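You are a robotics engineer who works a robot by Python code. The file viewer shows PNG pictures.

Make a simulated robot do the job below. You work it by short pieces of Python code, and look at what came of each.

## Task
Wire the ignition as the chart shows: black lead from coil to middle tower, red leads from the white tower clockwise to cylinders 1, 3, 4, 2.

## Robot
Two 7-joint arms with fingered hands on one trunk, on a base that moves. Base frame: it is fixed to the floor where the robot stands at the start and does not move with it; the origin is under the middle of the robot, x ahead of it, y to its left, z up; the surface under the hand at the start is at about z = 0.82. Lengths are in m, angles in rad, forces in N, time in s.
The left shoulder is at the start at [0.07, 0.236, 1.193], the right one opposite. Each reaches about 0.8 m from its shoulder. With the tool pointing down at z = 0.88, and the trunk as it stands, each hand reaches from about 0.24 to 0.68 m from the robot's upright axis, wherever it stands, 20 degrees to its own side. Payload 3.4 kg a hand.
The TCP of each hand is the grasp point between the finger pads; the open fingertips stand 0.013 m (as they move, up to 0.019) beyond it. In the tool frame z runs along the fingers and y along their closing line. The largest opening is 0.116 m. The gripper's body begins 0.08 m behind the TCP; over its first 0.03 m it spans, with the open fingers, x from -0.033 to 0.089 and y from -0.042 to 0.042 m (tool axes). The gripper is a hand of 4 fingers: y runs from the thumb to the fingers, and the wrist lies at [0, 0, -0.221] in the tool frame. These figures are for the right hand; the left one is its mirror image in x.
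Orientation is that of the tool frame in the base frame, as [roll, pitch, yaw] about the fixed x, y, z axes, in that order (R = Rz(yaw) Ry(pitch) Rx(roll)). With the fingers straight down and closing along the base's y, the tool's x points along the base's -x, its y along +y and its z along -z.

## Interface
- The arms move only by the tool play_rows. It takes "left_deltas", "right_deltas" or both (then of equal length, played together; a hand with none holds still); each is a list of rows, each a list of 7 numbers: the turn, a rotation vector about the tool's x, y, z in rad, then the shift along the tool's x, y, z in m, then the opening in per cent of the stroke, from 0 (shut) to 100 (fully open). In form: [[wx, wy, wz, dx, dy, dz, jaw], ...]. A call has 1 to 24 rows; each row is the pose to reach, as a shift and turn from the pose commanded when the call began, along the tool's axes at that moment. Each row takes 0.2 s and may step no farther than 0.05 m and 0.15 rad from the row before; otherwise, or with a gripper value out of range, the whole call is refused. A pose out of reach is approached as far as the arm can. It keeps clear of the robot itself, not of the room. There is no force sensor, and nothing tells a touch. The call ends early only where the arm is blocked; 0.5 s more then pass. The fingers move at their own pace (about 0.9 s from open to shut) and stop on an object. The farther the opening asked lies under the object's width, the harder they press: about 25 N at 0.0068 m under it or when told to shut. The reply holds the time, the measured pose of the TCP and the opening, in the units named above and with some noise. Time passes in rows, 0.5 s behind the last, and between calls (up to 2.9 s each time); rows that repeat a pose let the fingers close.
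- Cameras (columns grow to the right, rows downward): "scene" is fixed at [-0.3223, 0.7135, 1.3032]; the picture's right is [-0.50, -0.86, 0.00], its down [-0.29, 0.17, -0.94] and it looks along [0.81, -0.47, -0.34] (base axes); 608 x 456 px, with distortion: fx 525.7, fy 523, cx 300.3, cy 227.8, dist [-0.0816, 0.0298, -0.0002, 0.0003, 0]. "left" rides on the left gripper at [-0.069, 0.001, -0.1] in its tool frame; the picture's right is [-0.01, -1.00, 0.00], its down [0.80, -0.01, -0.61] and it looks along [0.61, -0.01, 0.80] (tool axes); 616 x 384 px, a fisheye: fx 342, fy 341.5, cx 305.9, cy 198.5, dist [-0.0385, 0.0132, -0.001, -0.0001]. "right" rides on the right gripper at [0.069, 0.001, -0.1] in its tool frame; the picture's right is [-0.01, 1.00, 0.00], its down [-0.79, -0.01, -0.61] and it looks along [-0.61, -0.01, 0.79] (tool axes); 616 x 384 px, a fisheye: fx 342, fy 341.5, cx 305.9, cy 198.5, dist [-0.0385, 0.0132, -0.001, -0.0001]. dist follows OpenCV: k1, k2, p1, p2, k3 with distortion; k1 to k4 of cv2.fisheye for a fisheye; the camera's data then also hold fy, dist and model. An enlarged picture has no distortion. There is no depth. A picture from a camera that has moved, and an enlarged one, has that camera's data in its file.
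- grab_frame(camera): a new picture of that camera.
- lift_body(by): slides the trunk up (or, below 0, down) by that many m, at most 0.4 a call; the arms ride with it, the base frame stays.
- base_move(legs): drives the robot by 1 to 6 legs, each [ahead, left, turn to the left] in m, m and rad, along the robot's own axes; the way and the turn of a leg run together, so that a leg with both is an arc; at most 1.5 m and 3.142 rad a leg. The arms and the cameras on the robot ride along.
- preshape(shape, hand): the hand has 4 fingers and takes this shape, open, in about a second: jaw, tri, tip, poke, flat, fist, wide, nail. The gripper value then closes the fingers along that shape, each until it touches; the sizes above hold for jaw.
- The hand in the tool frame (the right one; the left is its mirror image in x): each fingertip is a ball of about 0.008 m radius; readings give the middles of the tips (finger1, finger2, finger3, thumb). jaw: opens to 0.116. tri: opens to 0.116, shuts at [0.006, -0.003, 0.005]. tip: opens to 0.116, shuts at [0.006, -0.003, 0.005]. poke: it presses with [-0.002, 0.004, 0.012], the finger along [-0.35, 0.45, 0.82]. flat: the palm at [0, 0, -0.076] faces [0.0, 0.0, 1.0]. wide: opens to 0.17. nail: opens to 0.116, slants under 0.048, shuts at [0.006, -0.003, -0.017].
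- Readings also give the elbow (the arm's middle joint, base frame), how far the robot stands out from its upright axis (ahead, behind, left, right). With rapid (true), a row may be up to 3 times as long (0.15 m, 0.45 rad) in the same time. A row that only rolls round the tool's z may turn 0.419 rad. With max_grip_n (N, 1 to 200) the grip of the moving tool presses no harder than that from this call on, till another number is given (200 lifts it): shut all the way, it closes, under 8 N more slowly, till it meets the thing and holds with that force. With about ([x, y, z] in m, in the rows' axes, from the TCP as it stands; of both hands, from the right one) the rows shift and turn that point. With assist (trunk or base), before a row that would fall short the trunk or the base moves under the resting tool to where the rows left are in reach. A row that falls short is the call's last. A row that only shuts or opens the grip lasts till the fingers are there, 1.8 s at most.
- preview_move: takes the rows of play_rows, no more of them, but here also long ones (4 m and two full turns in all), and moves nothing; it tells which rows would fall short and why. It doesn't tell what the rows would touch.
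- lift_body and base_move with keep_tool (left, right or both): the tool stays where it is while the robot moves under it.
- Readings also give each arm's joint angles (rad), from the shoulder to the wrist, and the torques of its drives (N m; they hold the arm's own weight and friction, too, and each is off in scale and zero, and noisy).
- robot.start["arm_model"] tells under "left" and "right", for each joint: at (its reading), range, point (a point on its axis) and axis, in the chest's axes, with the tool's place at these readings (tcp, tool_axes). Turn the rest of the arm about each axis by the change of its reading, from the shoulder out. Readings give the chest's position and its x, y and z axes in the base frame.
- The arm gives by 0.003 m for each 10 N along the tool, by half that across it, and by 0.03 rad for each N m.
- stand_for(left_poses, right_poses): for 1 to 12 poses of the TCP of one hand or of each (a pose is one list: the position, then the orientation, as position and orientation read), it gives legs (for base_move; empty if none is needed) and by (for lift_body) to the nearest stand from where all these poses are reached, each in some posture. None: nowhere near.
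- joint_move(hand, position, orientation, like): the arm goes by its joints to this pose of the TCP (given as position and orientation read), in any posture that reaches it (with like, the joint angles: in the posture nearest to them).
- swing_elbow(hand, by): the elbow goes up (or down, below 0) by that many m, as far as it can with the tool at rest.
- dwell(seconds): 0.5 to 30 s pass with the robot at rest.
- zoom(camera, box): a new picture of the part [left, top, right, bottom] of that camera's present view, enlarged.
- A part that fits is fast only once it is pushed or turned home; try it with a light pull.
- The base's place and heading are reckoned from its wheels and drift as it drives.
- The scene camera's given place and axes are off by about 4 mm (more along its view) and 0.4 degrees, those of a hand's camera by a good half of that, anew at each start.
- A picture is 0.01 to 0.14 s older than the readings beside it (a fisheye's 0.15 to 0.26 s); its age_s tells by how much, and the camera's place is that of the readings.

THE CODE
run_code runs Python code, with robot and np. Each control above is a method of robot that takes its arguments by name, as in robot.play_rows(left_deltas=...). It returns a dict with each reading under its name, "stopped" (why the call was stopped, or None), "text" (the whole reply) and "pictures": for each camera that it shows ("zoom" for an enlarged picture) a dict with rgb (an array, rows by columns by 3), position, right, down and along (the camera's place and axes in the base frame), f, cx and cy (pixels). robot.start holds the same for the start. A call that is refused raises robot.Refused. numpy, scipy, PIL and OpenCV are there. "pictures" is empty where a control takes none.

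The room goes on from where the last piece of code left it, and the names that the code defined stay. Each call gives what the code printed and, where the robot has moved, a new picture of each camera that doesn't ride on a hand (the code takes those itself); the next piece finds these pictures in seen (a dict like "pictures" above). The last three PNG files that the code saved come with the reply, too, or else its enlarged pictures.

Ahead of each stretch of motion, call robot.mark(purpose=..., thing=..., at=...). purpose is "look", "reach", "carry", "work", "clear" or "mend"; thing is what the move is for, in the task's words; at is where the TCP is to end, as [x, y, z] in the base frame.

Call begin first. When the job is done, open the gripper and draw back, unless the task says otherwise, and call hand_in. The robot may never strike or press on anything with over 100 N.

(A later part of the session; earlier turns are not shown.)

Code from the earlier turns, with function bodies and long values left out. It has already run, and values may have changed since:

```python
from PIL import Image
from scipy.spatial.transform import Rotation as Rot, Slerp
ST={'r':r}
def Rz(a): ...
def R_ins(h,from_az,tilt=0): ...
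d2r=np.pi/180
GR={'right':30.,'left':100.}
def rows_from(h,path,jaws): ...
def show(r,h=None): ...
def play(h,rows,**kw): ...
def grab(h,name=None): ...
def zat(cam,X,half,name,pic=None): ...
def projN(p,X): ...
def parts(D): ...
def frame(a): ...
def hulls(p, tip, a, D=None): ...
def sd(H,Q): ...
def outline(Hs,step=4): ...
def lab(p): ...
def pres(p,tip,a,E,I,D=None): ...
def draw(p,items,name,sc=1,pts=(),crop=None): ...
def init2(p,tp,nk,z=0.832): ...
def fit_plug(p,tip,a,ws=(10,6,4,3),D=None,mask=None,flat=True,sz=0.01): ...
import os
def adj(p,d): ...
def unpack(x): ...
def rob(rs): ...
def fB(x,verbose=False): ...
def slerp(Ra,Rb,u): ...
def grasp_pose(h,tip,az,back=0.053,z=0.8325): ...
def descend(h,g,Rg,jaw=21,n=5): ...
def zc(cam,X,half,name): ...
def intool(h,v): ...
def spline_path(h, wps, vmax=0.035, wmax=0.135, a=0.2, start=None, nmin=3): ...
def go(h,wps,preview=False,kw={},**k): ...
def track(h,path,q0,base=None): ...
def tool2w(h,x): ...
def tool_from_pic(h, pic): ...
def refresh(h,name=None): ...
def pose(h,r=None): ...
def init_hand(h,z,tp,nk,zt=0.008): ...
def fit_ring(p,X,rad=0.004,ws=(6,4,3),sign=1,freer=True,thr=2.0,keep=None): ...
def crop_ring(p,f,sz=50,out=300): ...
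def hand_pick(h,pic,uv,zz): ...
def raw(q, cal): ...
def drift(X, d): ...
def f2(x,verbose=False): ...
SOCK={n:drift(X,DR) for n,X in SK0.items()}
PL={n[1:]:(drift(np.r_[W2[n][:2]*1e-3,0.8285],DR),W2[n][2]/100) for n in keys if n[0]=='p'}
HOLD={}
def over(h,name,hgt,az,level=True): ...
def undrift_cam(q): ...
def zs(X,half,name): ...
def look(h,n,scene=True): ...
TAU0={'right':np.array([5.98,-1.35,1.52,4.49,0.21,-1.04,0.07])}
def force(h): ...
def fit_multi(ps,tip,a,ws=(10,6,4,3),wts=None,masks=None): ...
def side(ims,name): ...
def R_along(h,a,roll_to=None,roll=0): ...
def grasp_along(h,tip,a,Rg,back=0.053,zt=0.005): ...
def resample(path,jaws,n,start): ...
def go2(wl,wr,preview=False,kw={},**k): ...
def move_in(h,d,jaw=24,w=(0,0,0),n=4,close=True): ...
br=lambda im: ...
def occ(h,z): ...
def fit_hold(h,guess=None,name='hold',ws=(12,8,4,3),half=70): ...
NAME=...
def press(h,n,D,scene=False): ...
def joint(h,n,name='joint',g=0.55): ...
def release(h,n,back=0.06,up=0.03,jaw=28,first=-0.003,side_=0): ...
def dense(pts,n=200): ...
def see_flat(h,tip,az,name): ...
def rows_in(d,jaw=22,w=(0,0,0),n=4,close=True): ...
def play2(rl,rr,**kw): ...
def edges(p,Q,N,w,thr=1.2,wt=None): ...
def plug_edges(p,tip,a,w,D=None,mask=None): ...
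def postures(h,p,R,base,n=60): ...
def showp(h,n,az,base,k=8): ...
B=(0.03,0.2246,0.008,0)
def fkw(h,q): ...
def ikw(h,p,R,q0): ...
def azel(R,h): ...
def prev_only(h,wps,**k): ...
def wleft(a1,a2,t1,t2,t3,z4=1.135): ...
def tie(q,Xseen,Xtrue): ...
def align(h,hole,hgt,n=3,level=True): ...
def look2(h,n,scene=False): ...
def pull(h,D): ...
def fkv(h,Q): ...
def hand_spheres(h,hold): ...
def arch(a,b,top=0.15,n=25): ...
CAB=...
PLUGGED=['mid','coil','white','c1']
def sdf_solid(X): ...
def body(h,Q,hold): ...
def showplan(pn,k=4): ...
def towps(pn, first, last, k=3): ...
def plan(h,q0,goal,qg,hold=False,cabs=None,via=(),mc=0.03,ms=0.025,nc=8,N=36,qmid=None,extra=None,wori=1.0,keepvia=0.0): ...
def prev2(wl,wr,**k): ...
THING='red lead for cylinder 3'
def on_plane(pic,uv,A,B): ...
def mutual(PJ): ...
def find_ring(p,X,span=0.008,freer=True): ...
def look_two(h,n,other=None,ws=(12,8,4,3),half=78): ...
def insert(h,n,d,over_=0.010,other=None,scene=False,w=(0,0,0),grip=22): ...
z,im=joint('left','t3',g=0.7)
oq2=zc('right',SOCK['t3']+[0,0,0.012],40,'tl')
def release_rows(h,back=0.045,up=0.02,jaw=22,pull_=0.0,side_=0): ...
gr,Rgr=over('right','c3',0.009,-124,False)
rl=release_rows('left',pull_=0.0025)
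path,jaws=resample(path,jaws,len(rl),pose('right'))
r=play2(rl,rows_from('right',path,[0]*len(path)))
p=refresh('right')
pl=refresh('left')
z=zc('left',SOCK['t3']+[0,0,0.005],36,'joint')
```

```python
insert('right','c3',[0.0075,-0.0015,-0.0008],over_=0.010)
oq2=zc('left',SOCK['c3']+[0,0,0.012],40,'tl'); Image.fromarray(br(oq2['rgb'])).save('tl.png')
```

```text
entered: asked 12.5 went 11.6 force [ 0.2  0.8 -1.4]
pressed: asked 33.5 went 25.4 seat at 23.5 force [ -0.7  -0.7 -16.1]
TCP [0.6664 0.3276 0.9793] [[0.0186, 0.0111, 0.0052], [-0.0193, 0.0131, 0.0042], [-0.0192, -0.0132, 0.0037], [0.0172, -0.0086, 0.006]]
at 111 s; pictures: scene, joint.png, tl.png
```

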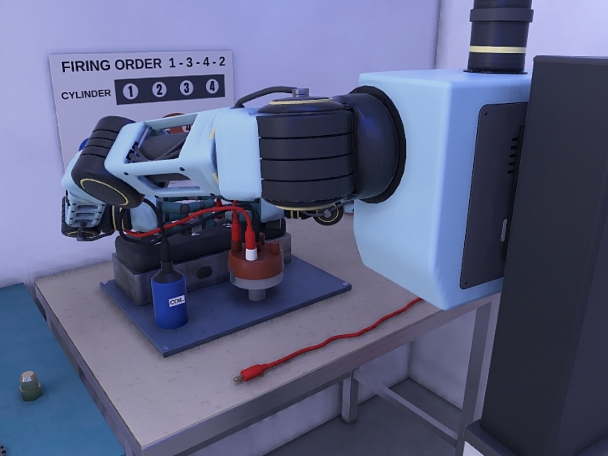

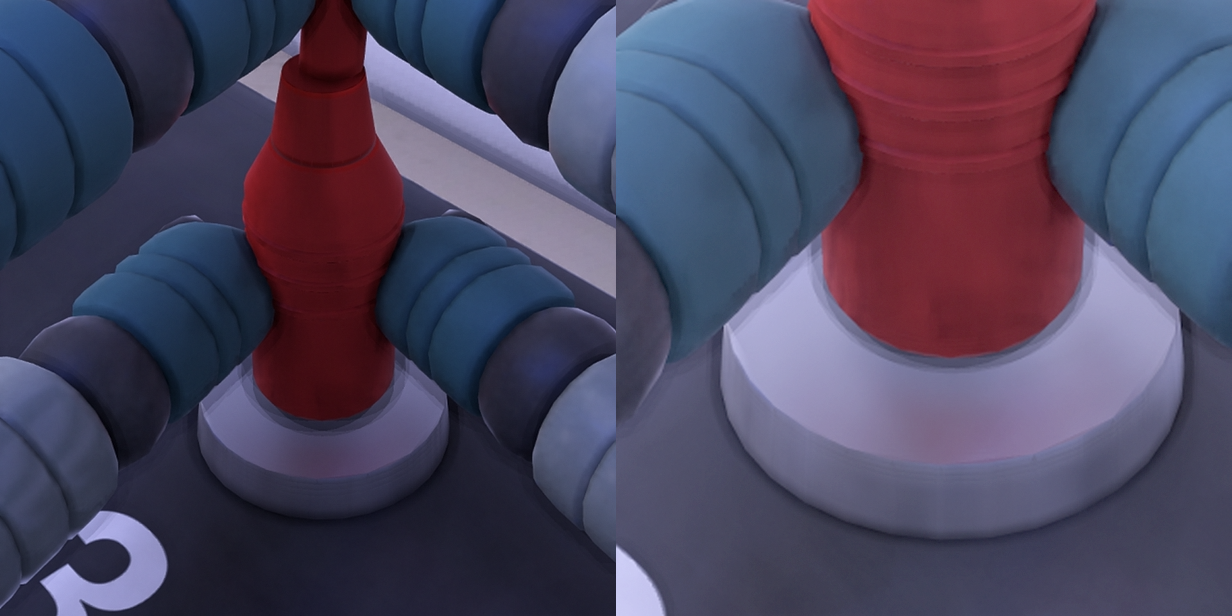

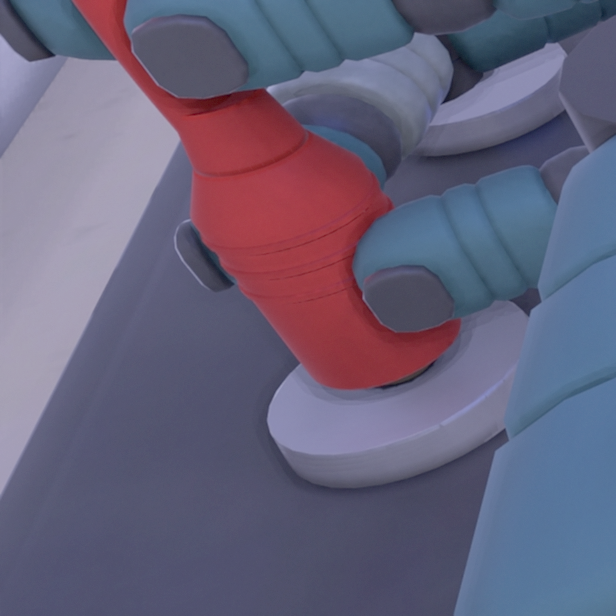

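```python
press('right','c3',0.004)
oq2=zc('left',SOCK['c3']+[0,0,0.012],40,'tl'); Image.fromarray(br(oq2['rgb'])).save('tl.png')
```

```text
z 0.9784 force [ -0.   -0.2 -23. ]
TCP [0.6648 0.3275 0.9784] [[0.0186, 0.0111, 0.0052], [-0.0193, 0.0131, 0.0042], [-0.0192, -0.0132, 0.0037], [0.0172, -0.0086, 0.006]]
at 112 s; pictures: scene, joint.png, tl.png
```

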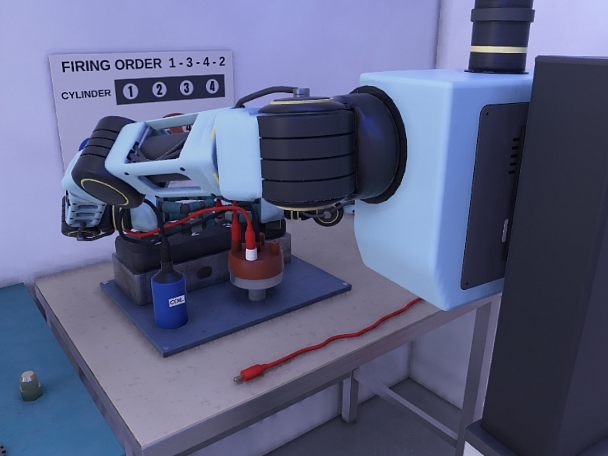

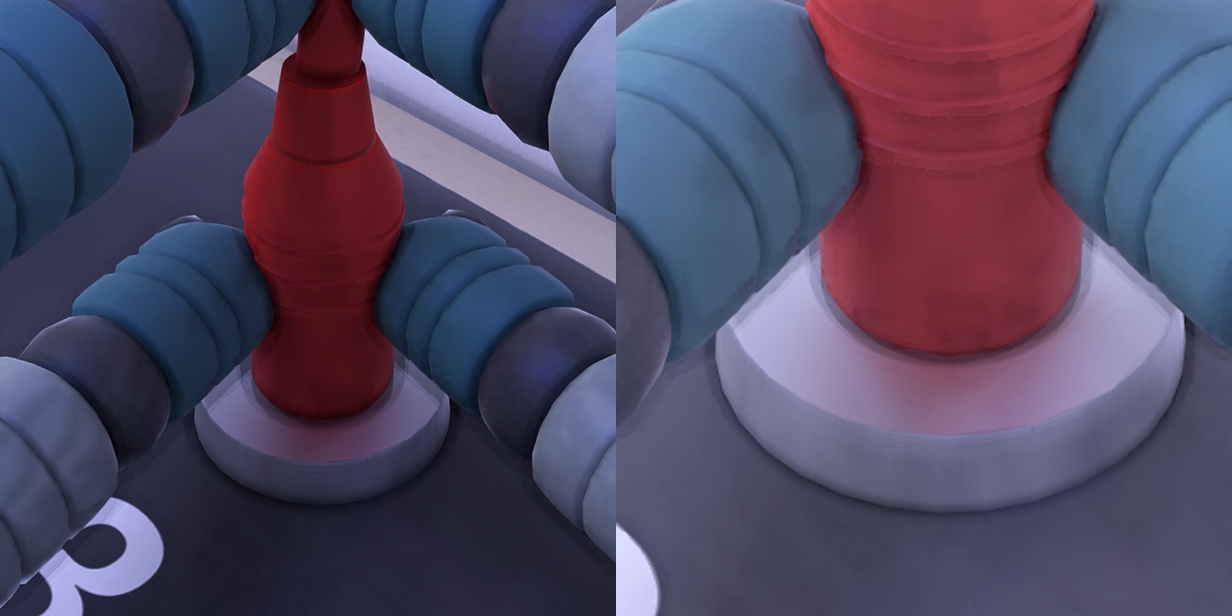

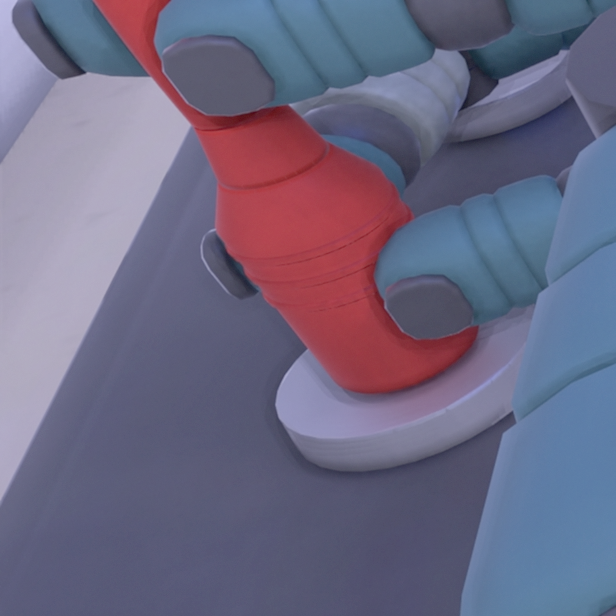

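```python
robot.mark(purpose='work',thing='light pull on the '+THING+' in cylinder 3',at=(pose('right')[0]+[0,0,0.003]).tolist())
pull('right',0.0155)
z,im=joint('right','c3',g=0.7); oq2=zc('left',SOCK['c3']+[0,0,0.012],40,'tl'); os.remove('tl.png'); side([im,br(oq2['rgb'])],'joint')
PLUGGED+=['t3','c3']; CAB['3']=arch('t3','c3',0.17)
gR,RR_=grasp_pose('right',*PL['D'],z=0.8335); print(gR)
pr,Rr=pose('right'); pR1=pr-0.045*Rr[:,2]+[0,0,0.02]; qR1,_=ikw('right',pR1,Rr,ST['r']['right_joint angles'])
pnR=plan('right',qR1,(gR+[0,0,0.10],RR_),[1.4,1.0,-1.6,2.0,-1.7,1.4,-1.0],cabs=['3']); showplan(pnR,6)
```

```text
pull: z 0.981 force [ 2.7 -0.7  1.4]
[ 0.4241 -0.2123  0.8335]
right cost 0.8 clear solid 0.024 cable 0.037 end err 0.0
   [0.64  0.29  1.001] (56, 0, 0) [ 1.26  0.5  -1.76  1.43 -1.72 -0.36 -1.65] [ 0.34 -0.12  1.12] 0.029 0.037
   [0.614 0.202 0.993] (55, -15, -7) [ 1.31  0.83 -1.71  1.74 -1.68 -0.04 -1.57] [ 0.3  -0.19  1.14] 0.025 0.116
   [0.583 0.116 0.98 ] (52, -30, -11) [ 1.36  1.09 -1.66  1.92 -1.63  0.29 -1.5 ] [ 0.25 -0.24  1.16] 0.091 0.202
   [0.548 0.03  0.965] (48, -45, -12) [ 1.4   1.29 -1.62  2.01 -1.58  0.62 -1.43] [ 0.2  -0.27  1.18] 0.115 0.284
   [ 0.507 -0.056  0.952] (44, -61, -11) [ 1.43  1.44 -1.59  2.03 -1.56  0.94 -1.39] [ 0.17 -0.28  1.19] 0.106 0.36
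   [ 0.463 -0.141  0.941] (41, -77, -6) [ 1.45  1.53 -1.58  1.99 -1.57  1.23 -1.37] [ 0.14 -0.28  1.19] 0.1 0.439
   [ 0.424 -0.212  0.934] (37, -90, 0) [ 1.44  1.58 -1.58  1.9  -1.61  1.44 -1.37] [ 0.13 -0.28  1.2 ] 0.098 0.509
at 113 s; pictures: scene, joint.png
```

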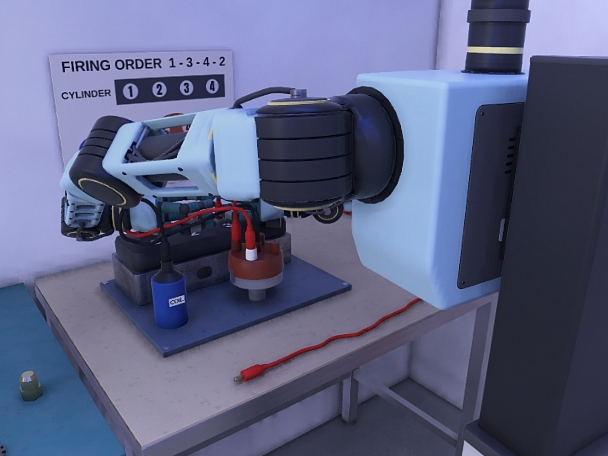

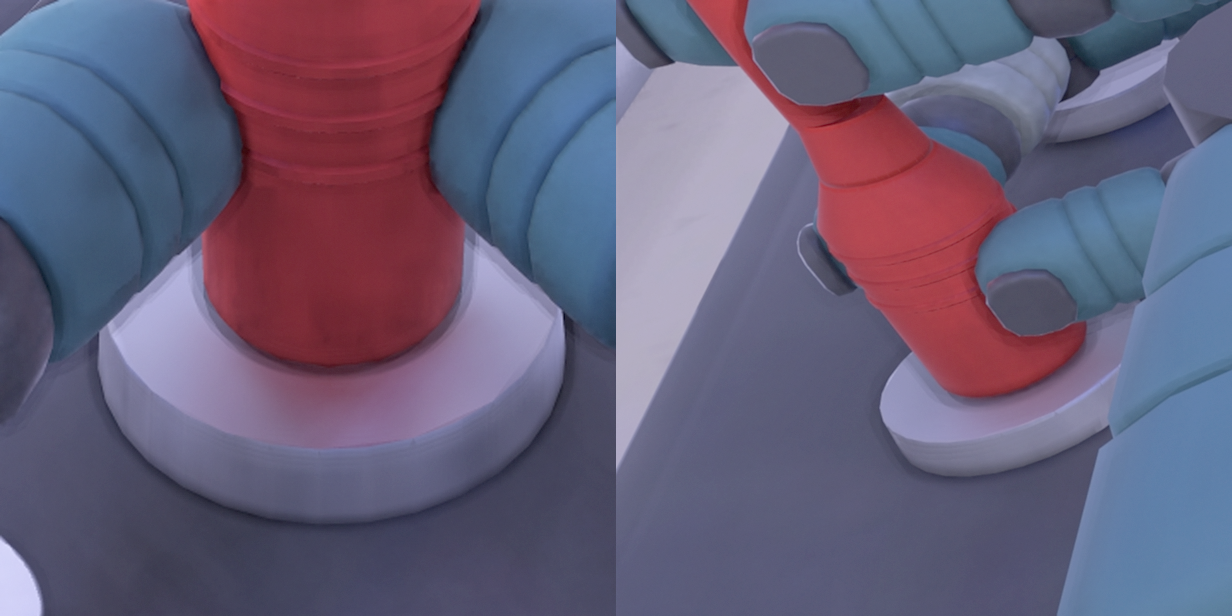

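```python
def leave_and_go(h,wps,pull_=0.0025,jaw=22,preview=False,**k):
    p0,R0=pose(h); up=np.array([0,0,1.]); g0=GR[h]; GR[h]=jaw
    head=([(p0+up*pull_,R0)]*2 if pull_>0 else [])+[(p0,R0)]*2; hj=([0,0] if pull_>0 else [])+[jaw*0.55,jaw]
    for kk in (k,dict(k,a=0.15,wmax=0.145,vmax=0.045),dict(k,a=0.1,wmax=0.145,vmax=0.048)):
        path,jaws=spline_path(h,wps,**kk)
        if len(path)+len(head)<=24: break
    GR[h]=g0; path=head+path; jaws=hj+jaws
    rows=rows_from(h,path[:24],jaws[:24]); t=robot.preview_move(**{h+'_deltas':rows})['text'].split('\n')[0]; print(len(path),'rows:',t)
    if preview or 'every row' not in t: return None
    r=play(h,rows)
    if len(path)>24 and not r['stopped']: r=play(h,rows_from(h,path[24:],jaws[24:]))
    return r
THING='red lead for cylinder 4'
robot.mark(purpose='reach',thing=THING,at=gR.tolist())
wr=[(pr-0.02*Rr[:,2]+[0,0,0.003],Rr),(pR1,Rr)]+towps(pnR,pR1,(gR+[0,0,0.10],RR_),4)+[(gR+[0,0,0.055],RR_,22)]
r=leave_and_go('right',wr)
if r:
    show(r,'right'); p=refresh('right'); pl=refresh('left'); side([pl['rgb'],p['rgb']],'both')
    oq2=zc('left',SOCK['c3']+[0,0,0.012],40,'tl'); os.remove('tl.png')
    zR,vR=see_flat('right',*PL['D'],'tr'); side([br(oq2['rgb']),draw(zR,[vR],None)],'fit')
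```

```text
22 rows: every row is in reach
stopped : None
time : 119.0
right_position : [0.4241, -0.2132, 0.8876]
right_orientation : [-3.141, 0.003, 0.134]
right_finger_gap : 0.0278
right_shape : tip
right_fingertips : [[0.0189, 0.0209, 0.0035], [-0.019, 0.0212, 0.0035], [-0.0187, -0.0208, 0.0045], [0.0183, -0.0213, 0.004]]
right_joint angles : [1.337, 1.55, -1.6, 1.876, -1.658, 1.321, -1.363]
right_joint torques : [5.15, 1.94, 4.95, -0.73, 0.14, -0.06, 0.08]
right_elbow : [0.1371, -0.2826, 1.1901]
right joints allow a turn about the tool's z of : [4.363, -1.571]
robot x, y, heading : [0.0299, 0.2246, 0.008]
chest position : [0.0334, 0.2227, 1.1976]
right [ 0.3704 -0.219   0.8289] -172.4 0.59 tool (array([-55.2,  -2.1,  59.6]), array([-1.   , -0.004,  0.009]))
at 119 s; pictures: scene, both.png, fit.png
```

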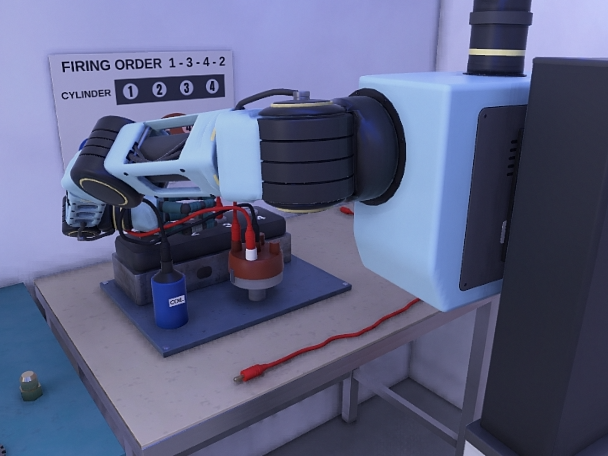

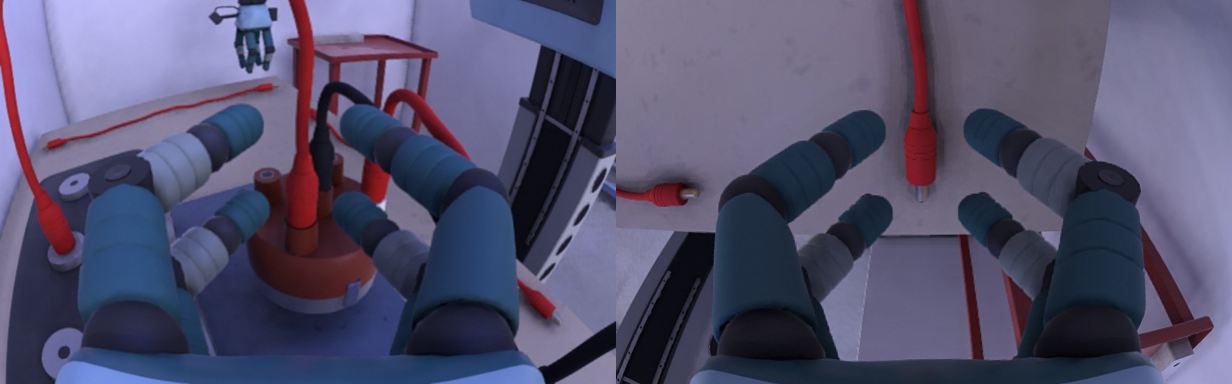

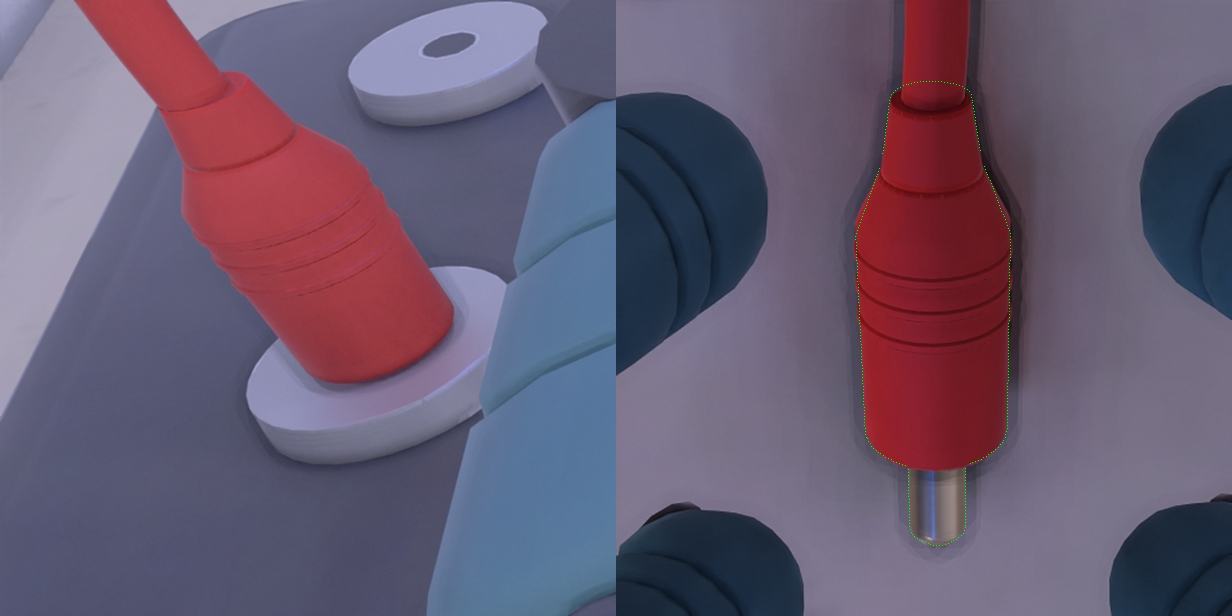

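```python
r=play('right',rows_in([-0.0015,-0.0021,0.0554],jaw=22),max_grip_n=10); print(r['right_position'],r['right_fingertips'])
zR,vR=fit_hold('right',(np.array([-0.0535,0,0.0055]),np.array([-1,0,0.])),ws=(20,12,8,4,3)); draw(zR,[vR],'hold')
HOLD['right']=(np.array([HOLD['right'][0][0],HOLD['right'][0][1],0.0065]),np.array([-1,0,0.]))
gr,Rgr=over('right','t4',0.009,-88,False); print(gr)
showp('right','t4',-88,B,6)
pr,Rr=pose('right'); pR1=pr+[0,0,0.05]; qR1,_=ikw('right',pR1,Rr,r['right_joint angles'])
Pb=gr+[-0.003,-0.025,0.03]
qb,e=ikw('right',Pb,Rgr,[1.3,0.9,-1.8,1.3,-2.5,-1.0,-0.8]); print(qb.round(2),e)
pnR=plan('right',qR1,(Pb,Rgr),qb,hold=True,via=[(0.5,np.array([0.47,0.0,1.05]),None,1)],keepvia=0.7); showplan(pnR,4)
wr=[(pR1,Rr)]+towps(pnR,pR1,(Pb,Rgr),4)+[(gr,Rgr)]
print(prev_only('right',wr)[:2],prev_only('right',wr+[(gr-[0,0,0.04],Rgr)])[:2])
```

```text
[0.4224, -0.2097, 0.8358] [[0.0183, 0.0131, 0.0054], [-0.019, 0.017, 0.0052], [-0.0188, -0.0164, 0.0048], [0.0181, -0.0075, 0.0066]]
hold [-54.8  -1.1   6.5] [-0.999 -0.034  0.002] tip [ 0.3707 -0.2168  0.8272] axis [-0.9948 -0.1015 -0.0055] res 0.47 261
[0.5261 0.3018 1.014 ]
right t4 -88 (0.03, 0.2246, 0.008, 0) 35
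    [ 0.46  0.09 -0.41  1.32  1.78 -1.23  0.15] [ 0.25 -0.02  0.96]
    [ 0.67  0.37 -0.88  1.32  2.3  -0.95 -0.  ] [ 0.28 -0.09  1.  ]
    [ 1.54  0.37 -2.27  1.32 -2.32 -0.94 -0.91] [ 0.36 -0.09  1.17]
    [ 0.43  0.03 -0.32  1.32 -1.46  1.3  -2.98] [ 0.24 -0.01  0.96]
    [ 0.49  0.15 -0.49  1.32 -1.28  1.17 -3.  ] [ 0.25 -0.04  0.97]
    [ 1.42  0.44 -2.07  1.32  0.59  0.87  2.34] [ 0.36 -0.1   1.14]
[ 1.49  0.61 -1.94  1.5  -2.73 -0.79 -0.61] 0.00014266069134021475
right cost 1.15 clear solid 0.037 cable 0.036 end err 0.0
   [ 0.425 -0.21   0.884] (-27, -90, 0) [ 1.31  1.53 -1.59  1.87 -1.67  1.31 -1.35] [ 0.14 -0.28  1.19] 0.049 0.479
   [ 0.436 -0.167  0.925] (34, -79, -4) [ 1.43  1.62 -1.62  2.03 -1.61  1.21 -1.37] [ 0.12 -0.29  1.19] 0.081 0.434
   [ 0.445 -0.124  0.966] (36, -67, -7) [ 1.55  1.7  -1.65  2.17 -1.56  1.1  -1.39] [ 0.09 -0.29  1.2 ] 0.114 0.395
   [ 0.454 -0.079  1.006] (38, -56, -10) [ 1.66  1.75 -1.69  2.29 -1.52  0.97 -1.41] [ 0.08 -0.29  1.19] 0.147 0.36
   [ 0.466 -0.026  1.036] (41, -45, -11) [ 1.74  1.73 -1.75  2.37 -1.53  0.79 -1.41] [ 0.09 -0.29  1.19] 0.17 0.32
   [0.482 0.036 1.052] (45, -34, -11) [ 1.78  1.62 -1.86  2.39 -1.63  0.55 -1.36] [ 0.12 -0.29  1.19] 0.181 0.263
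   [0.498 0.106 1.054] (52, -23, -10) [ 1.78  1.4  -2.01  2.33 -1.82  0.22 -1.25] [ 0.17 -0.28  1.2 ] 0.174 0.198
   [0.508 0.175 1.048] (63, -12, -8) [ 1.77  1.11 -2.15  2.15 -2.06 -0.18 -1.1 ] [ 0.25 -0.25  1.21] 0.107 0.131
   [0.518 0.235 1.045] (79, -4, -4) [ 1.73  0.78 -2.21  1.82 -2.28 -0.58 -0.92] [ 0.31 -0.19  1.21] 0.054 0.074
   [0.523 0.277 1.044] (92, 0, 0) [ 1.68  0.52 -2.22  1.5  -2.41 -0.88 -0.8 ] [ 0.35 -0.13  1.21] 0.037 0.036
(26, 'every row is in reach') (27, 'every row is in reach')
at 122 s; pictures: scene, hold.png
```

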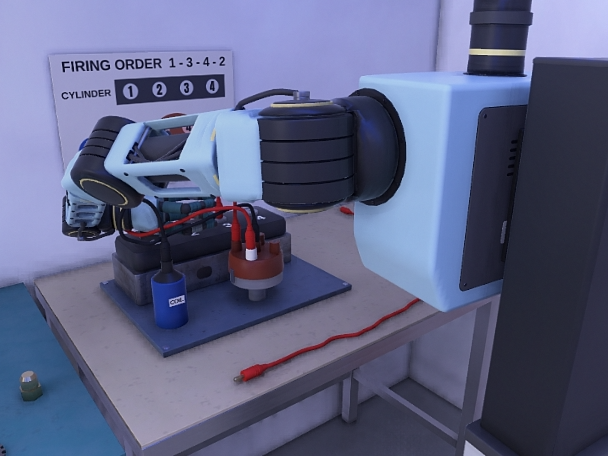

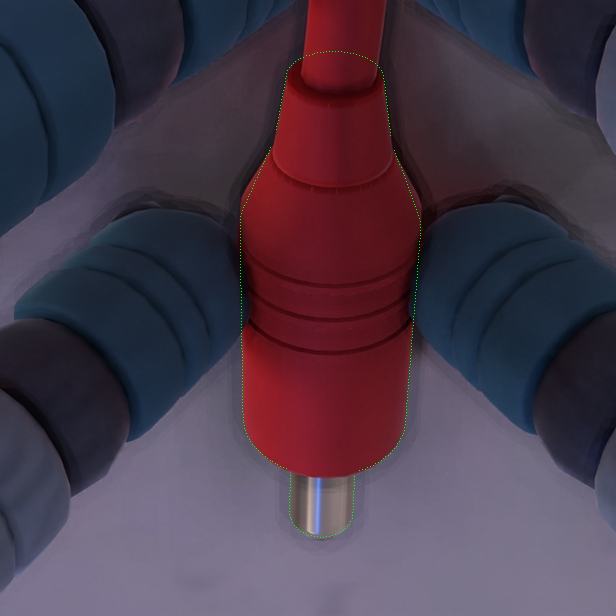

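```python
wr[-1]=(gr+[0,0,0.003],Rgr)
robot.mark(purpose='carry',thing=THING+' to its tower',at=gr.tolist())
r=go('right',wr); show(r,'right')
p=refresh('right','r'); pl=refresh('left','l')
v1,v,fr,rq,oq=look_two('right','t4','left',ws=(20,12,8,4,3))
```

```text
stopped : None
time : 127.7
right_position : [0.5254, 0.3026, 1.0178]
right_orientation : [0.908, -1.571, -2.447]
right_finger_gap : 0.0019
right_shape : tip
right_fingertips : [[0.0192, 0.0121, 0.0063], [-0.0186, 0.0134, 0.0033], [-0.0187, -0.0133, 0.0033], [0.0181, -0.0075, 0.0066]]
right_joint angles : [0.691, 0.407, -0.846, 1.443, -0.899, 0.915, -3.014]
right_joint torques : [9.64, 0.26, 3.85, 3.16, 0.83, -0.16, 0.02]
right_elbow : [0.2842, -0.0991, 1.0092]
right joints allow a turn about the tool's z of : [6.283, 0.0]
robot x, y, heading : [0.0299, 0.2246, 0.008]
chest position : [0.0333, 0.2244, 1.1968]
ring [0.5259 0.3084 0.9501] 3.98 72 vs map [1.2 0.1 0. ]
one view: hold (array([-55.1,  -0.8,   8.5]), array([-1.   , -0.02 ,  0.015])) res 0.4 tip-hole [11.7 -1.   2.1] axis [-0.02   0.014 -1.   ]
other ring [0.5216 0.309  0.9501] 3.99 72
two views: hold (array([-54.8,  -0.8,   8.2]), array([-1.   , -0.019,  0.014])) tip-hole [12.  -0.9  1.9] axis [-0.019  0.013 -1.   ] [[-0.4, 0.5], [-0.1, -3.9]]
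at 128 s; pictures: scene, r.png, l.png, fit2.png
```

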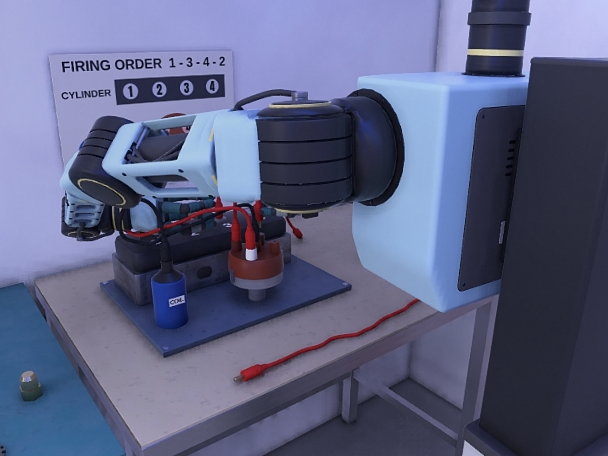

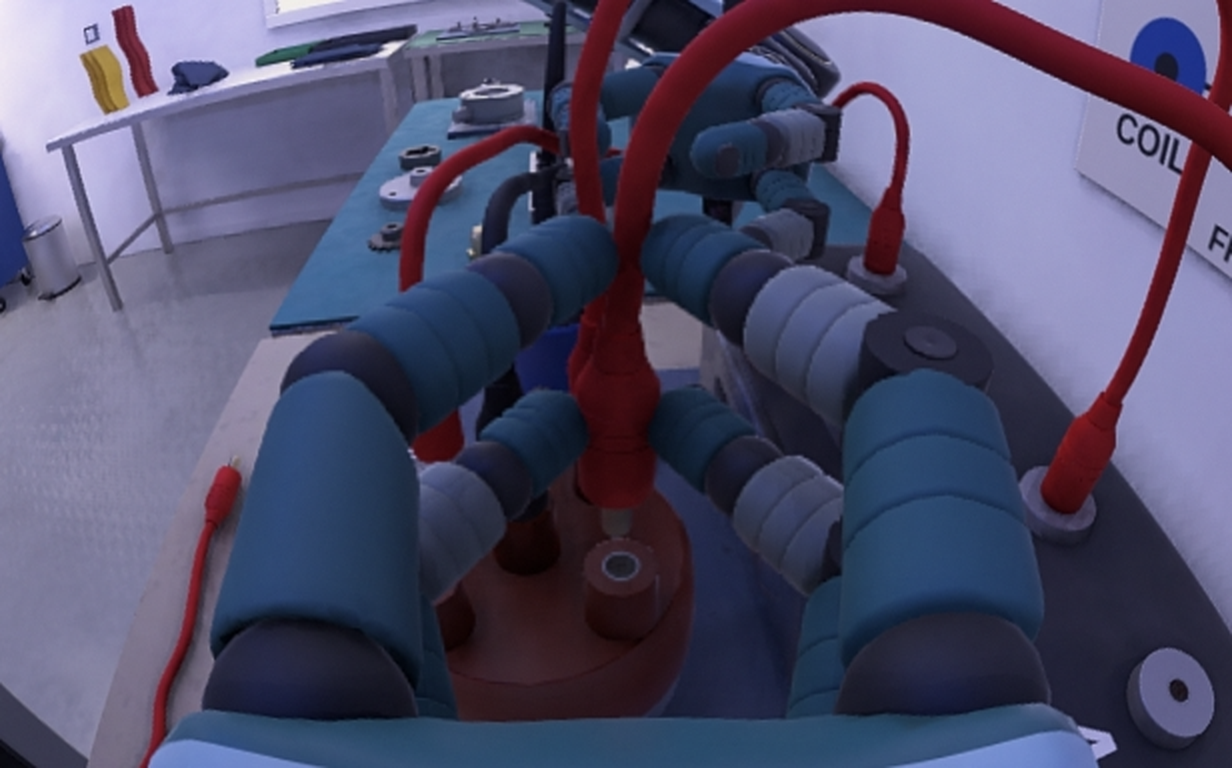

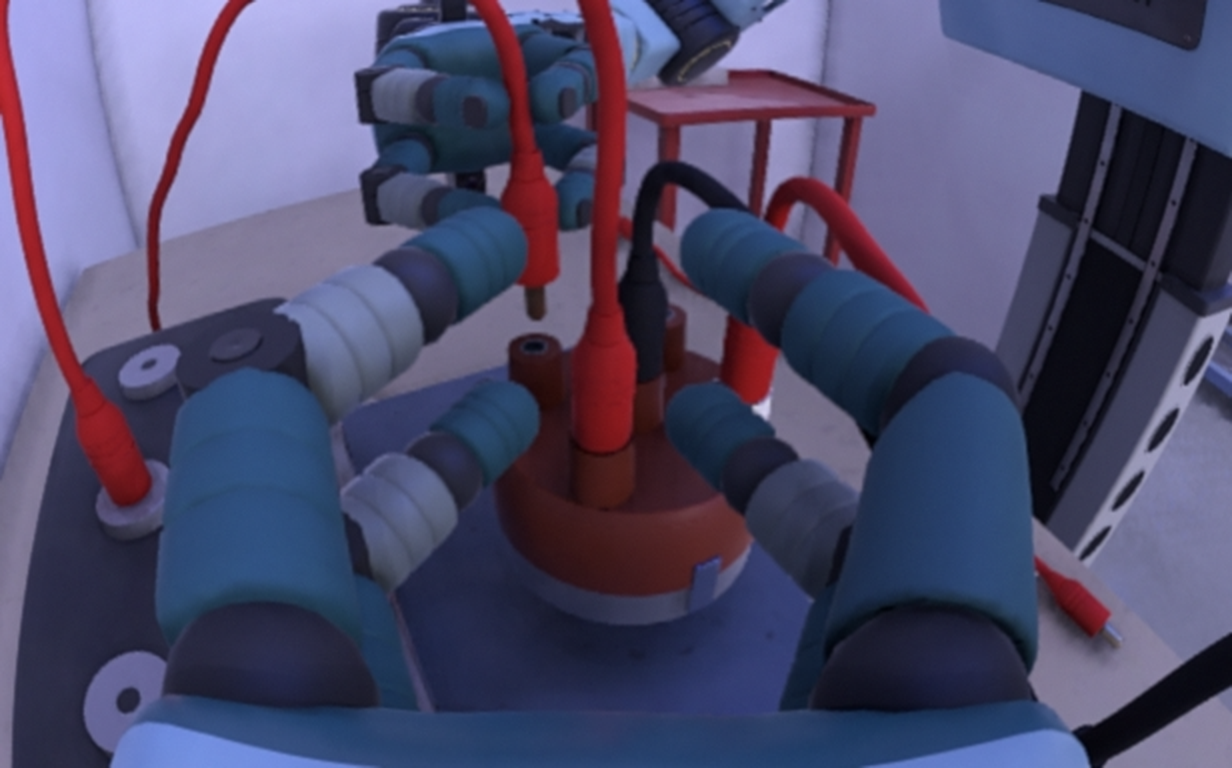

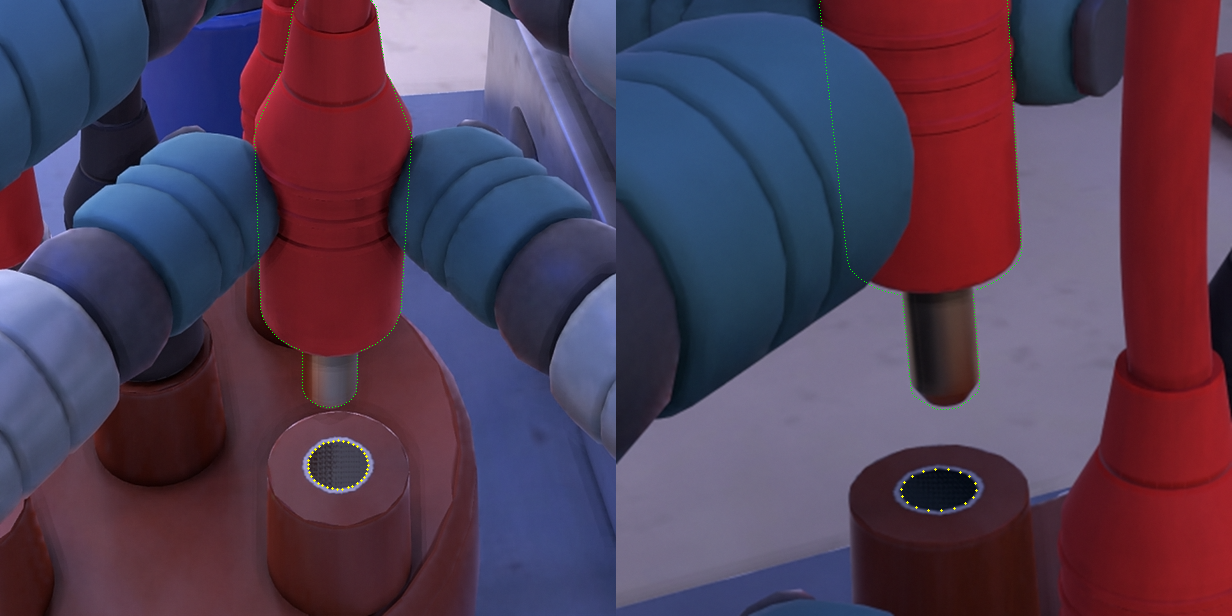

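```python
HOLD['right']=(np.array([-0.055,-0.0008,0.0083]),np.array([-1,-0.019,0.014]))
pr,Rr=pose('right'); tip=pr+Rr@HOLD['right'][0]
for az in(-88,-96,-104):
    R_=R_ins('right',az*d2r); g_=fr['X']+[0,0,-0.028]-R_@HOLD['right'][0]
    P=[x for x in postures('right',g_,R_,B,50) if x[0][5]>0 and x[0][6]<0]
    print(az,[(x[0][6].round(2),x[1][2].round(3)) for x in P][::3])
    g1=fr['X']+[0,0,0.007]-R_@HOLD['right'][0]
    print('  ',prev_only('right',[(g1,R_),(g_,R_)],vmax=0.006)[:2])
```

```text
-88 [(np.float64(-2.98), np.float64(0.957)), (np.float64(-2.98), np.float64(0.958)), (np.float64(-3.0), np.float64(0.965)), (np.float64(-3.0), np.float64(0.965)), (np.float64(-3.0), np.float64(0.965))]
   (9, 'every row is in reach')
-96 [(np.float64(-2.92), np.float64(0.942)), (np.float64(-2.95), np.float64(0.955)), (np.float64(-2.99), np.float64(0.958)), (np.float64(-3.0), np.float64(0.969))]
   (9, 'every row is in reach')
-104 [(np.float64(-2.89), np.float64(0.935)), (np.float64(-2.86), np.float64(0.942)), (np.float64(-2.96), np.float64(0.949)), (np.float64(-2.97), np.float64(0.972)), (np.float64(-3.0), np.float64(0.977))]
   (10, 'every row is in reach')
at 128 s; pictures: scene
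```

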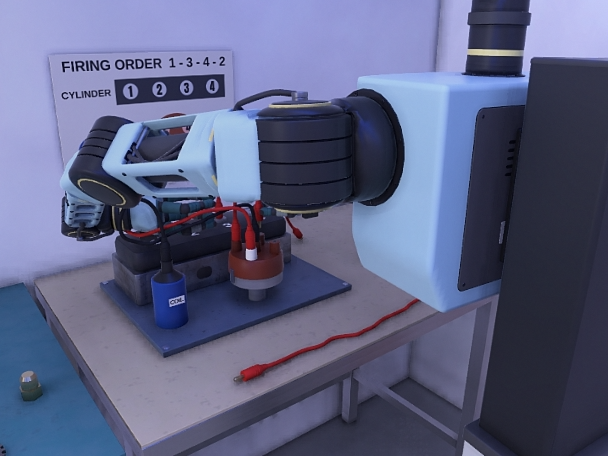

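```python
R_=Rot.from_rotvec(np.cross(R_ins('right',-97*d2r)@HOLD['right'][1],[0,0,-1.])*0.7).as_matrix()@R_ins('right',-97*d2r)
g1=fr['X']+[0,0,0.006]-R_@HOLD['right'][0]
robot.mark(purpose='carry',thing=THING+' to its tower',at=g1.tolist())
r=go('right',[(g1,R_)],a=0.35); print(r['right_joint angles'],r['right_elbow'])
v1,v,fr,rq,oq=look_two('right','t4','left')
```

```text
[0.613, 0.476, -0.855, 1.604, -0.972, 0.705, -2.957] [0.2618, -0.1155, 1.0019]
ring [0.5242 0.3077 0.9501] 3.94 69 vs map [-0.6 -0.6  0. ]
one view: hold (array([-55. ,  -0.9,   8.9]), array([-1.   , -0.02 ,  0.016])) res 0.47 tip-hole [ 5.8 -0.9  0.1] axis [-0.011  0.008 -1.   ]
other ring [0.5218 0.3092 0.9501] 3.99 72
two views: hold (array([-54. ,  -0.9,   8.1]), array([-1.   , -0.018,  0.026])) tip-hole [ 6.8 -0.9 -0.7] axis [-0.008  0.018 -1.   ] [[0.6, -0.4], [-0.5, -7.0]]
at 129 s; pictures: scene, fit2.png
```

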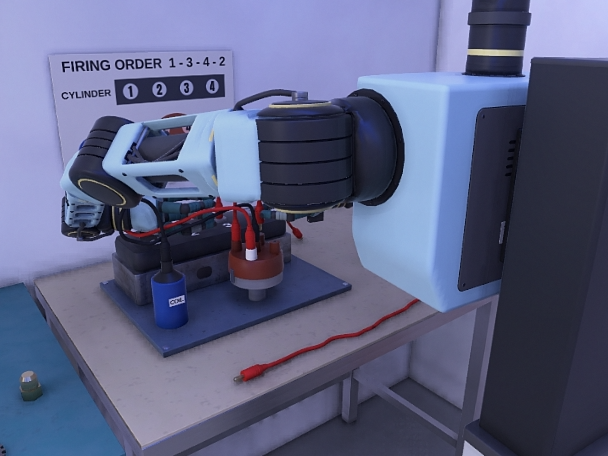

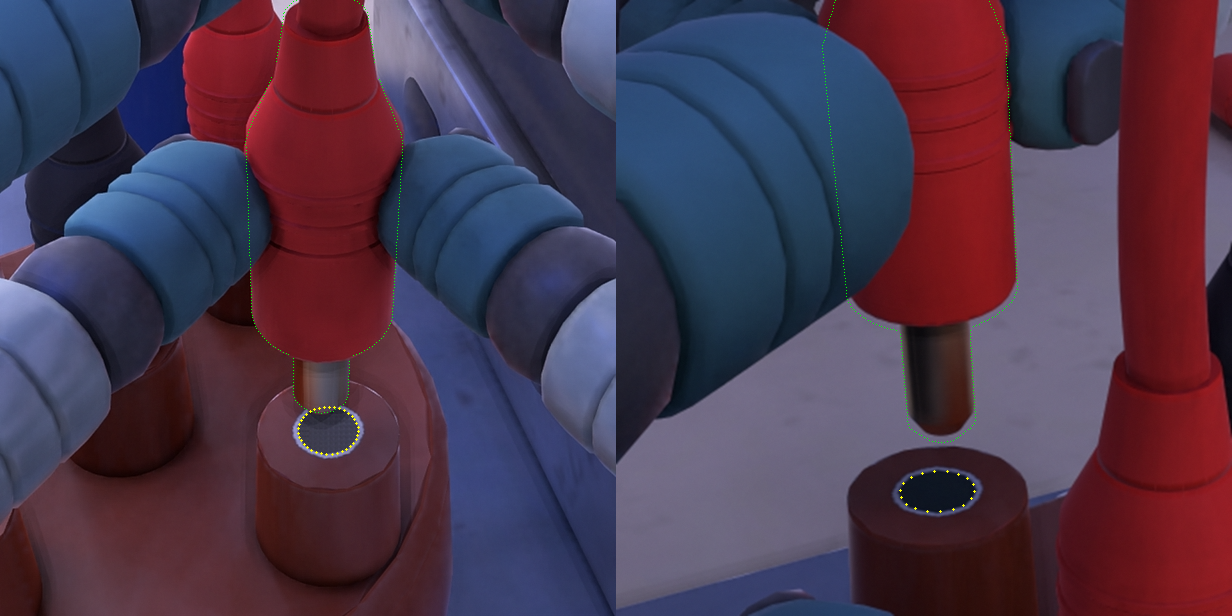

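```python
import inspect
print(pose('right'),HOLD['right'],THING,NAME)
```

```text
(array([0.5227, 0.2996, 1.0111]), array([[-0.0073,  0.9938,  0.111 ],
       [ 0.0101, -0.1109,  0.9938],
       [ 0.9999,  0.0084, -0.0092]])) (array([-0.055 , -0.0008,  0.0083]), array([-1.   , -0.019,  0.014])) red lead for cylinder 4 {'coil': 'the coil', 'mid': 'the middle tower', 'white': 'the white tower', 't3': 'the tower for cylinder 3', 't4': 'the tower for cylinder 4', 't2': 'the tower for cylinder 2', 'c1': 'cylinder 1', 'c2': 'cylinder 2', 'c3': 'cylinder 3', 'c4': 'cylinder 4'}
at 129 s; pictures: none, as the robot has not moved
```

```python
insert('right','t4',[0.0066,-0.0009,-0.0005],over_=0.012)
q=zc('left',SOCK['t4']+[0,0,0.012],40,'tl')
```

```text
entered: asked 11.6 went 12.1 force [-0.   1.1 -1.3]
pressed: asked 34.6 went 27.1 seat at 22.6 force [  0.5   3.5 -18. ]
TCP [0.5251 0.2997 0.9846] [[0.0192, 0.0121, 0.0063], [-0.0186, 0.0134, 0.0033], [-0.0187, -0.0133, 0.0033], [0.0181, -0.0075, 0.0066]]
at 132 s; pictures: scene, joint.png, tl.png
```

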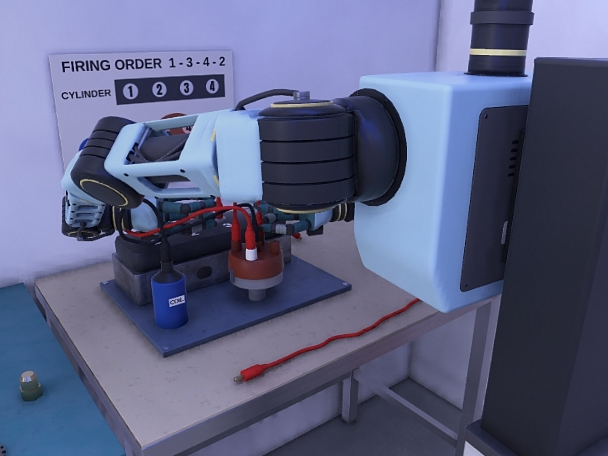

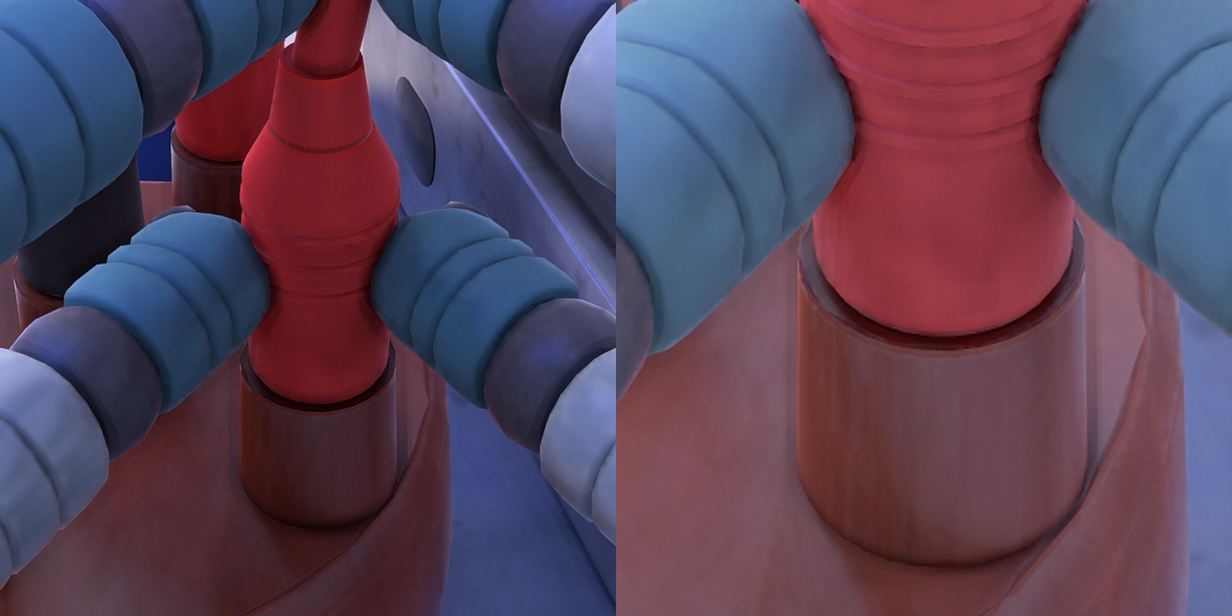

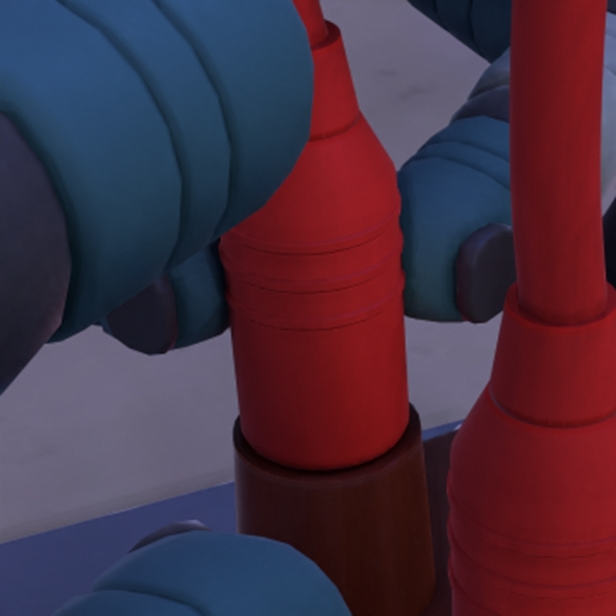

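```python
robot.mark(purpose='work',thing='light pull on '+THING+' in its tower',at=(pose('right')[0]+[0,0,0.006]).tolist())
r=pull('right',0.014); look2('right','t4'); q=zc('left',SOCK['t4']+[0,0,0.012],40,'tl')
```

```text
pull: z 0.9895 force [1.6 2.9 9. ]
TCP [0.5246 0.3004 0.9892] [[0.0192, 0.0121, 0.0063], [-0.0192, 0.0126, 0.0045], [-0.0187, -0.0133, 0.0033], [0.0184, -0.0087, 0.0066]]
at 133 s; pictures: scene, joint.png, tl.png
```

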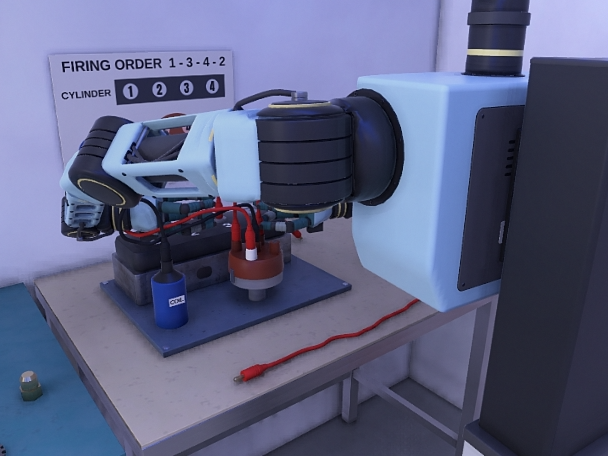

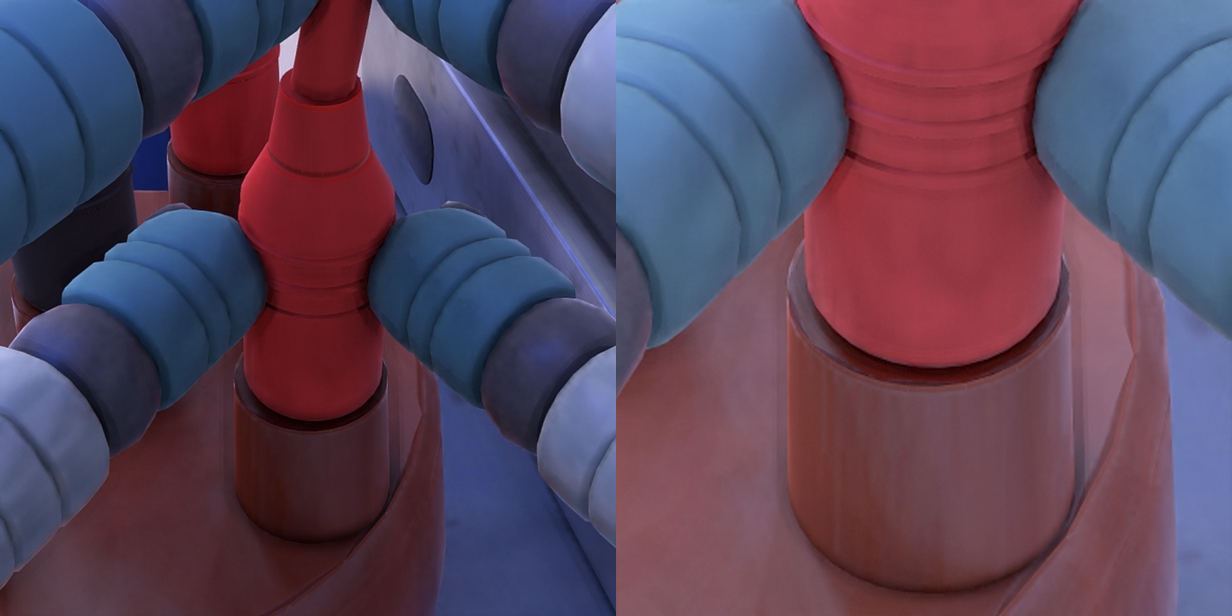

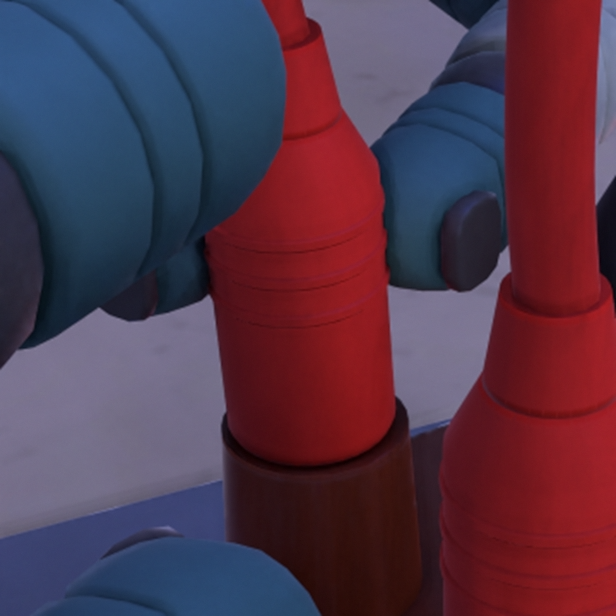

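```python
PLUGGED.append('t4') if isinstance(PLUGGED,list) else PLUGGED.add('t4')
z=robot.zoom(camera='scene',box=[260,195,340,255]); Image.fromarray(z['pictures']['zoom']['rgb']).save('sz.png')
l=robot.grab_frame(camera='left')['pictures']['left']; rr_=robot.grab_frame(camera='right')['pictures']['right']
Image.fromarray(l['rgb']).resize((1232,768),Image.LANCZOS).save('l.png'); Image.fromarray(rr_['rgb']).resize((1232,768),Image.LANCZOS).save('r.png')
print(pose('left'),pose('right')); print(ST['r']['right_joint angles'],ST['r']['left_joint angles'],ST['r']['chest position'])
```

```text
(array([0.5341, 0.4074, 1.0106]), array([[-0.0037,  0.9407, -0.3392],
       [ 0.0062, -0.3392, -0.9407],
       [-1.    , -0.0056, -0.0045]])) (array([0.5246, 0.3004, 0.9892]), array([[-0.0045,  0.9928,  0.1197],
       [ 0.0171, -0.1197,  0.9927],
       [ 0.9998,  0.0065, -0.0164]]))
[0.506, 0.387, -0.731, 1.555, -1.108, 0.794, -2.957] [1.492, 0.569, -2.321, 0.728, -2.724, -1.857, -0.576] [0.035, 0.2249, 1.1966]
at 133 s; pictures: sz.png, l.png, r.png
```

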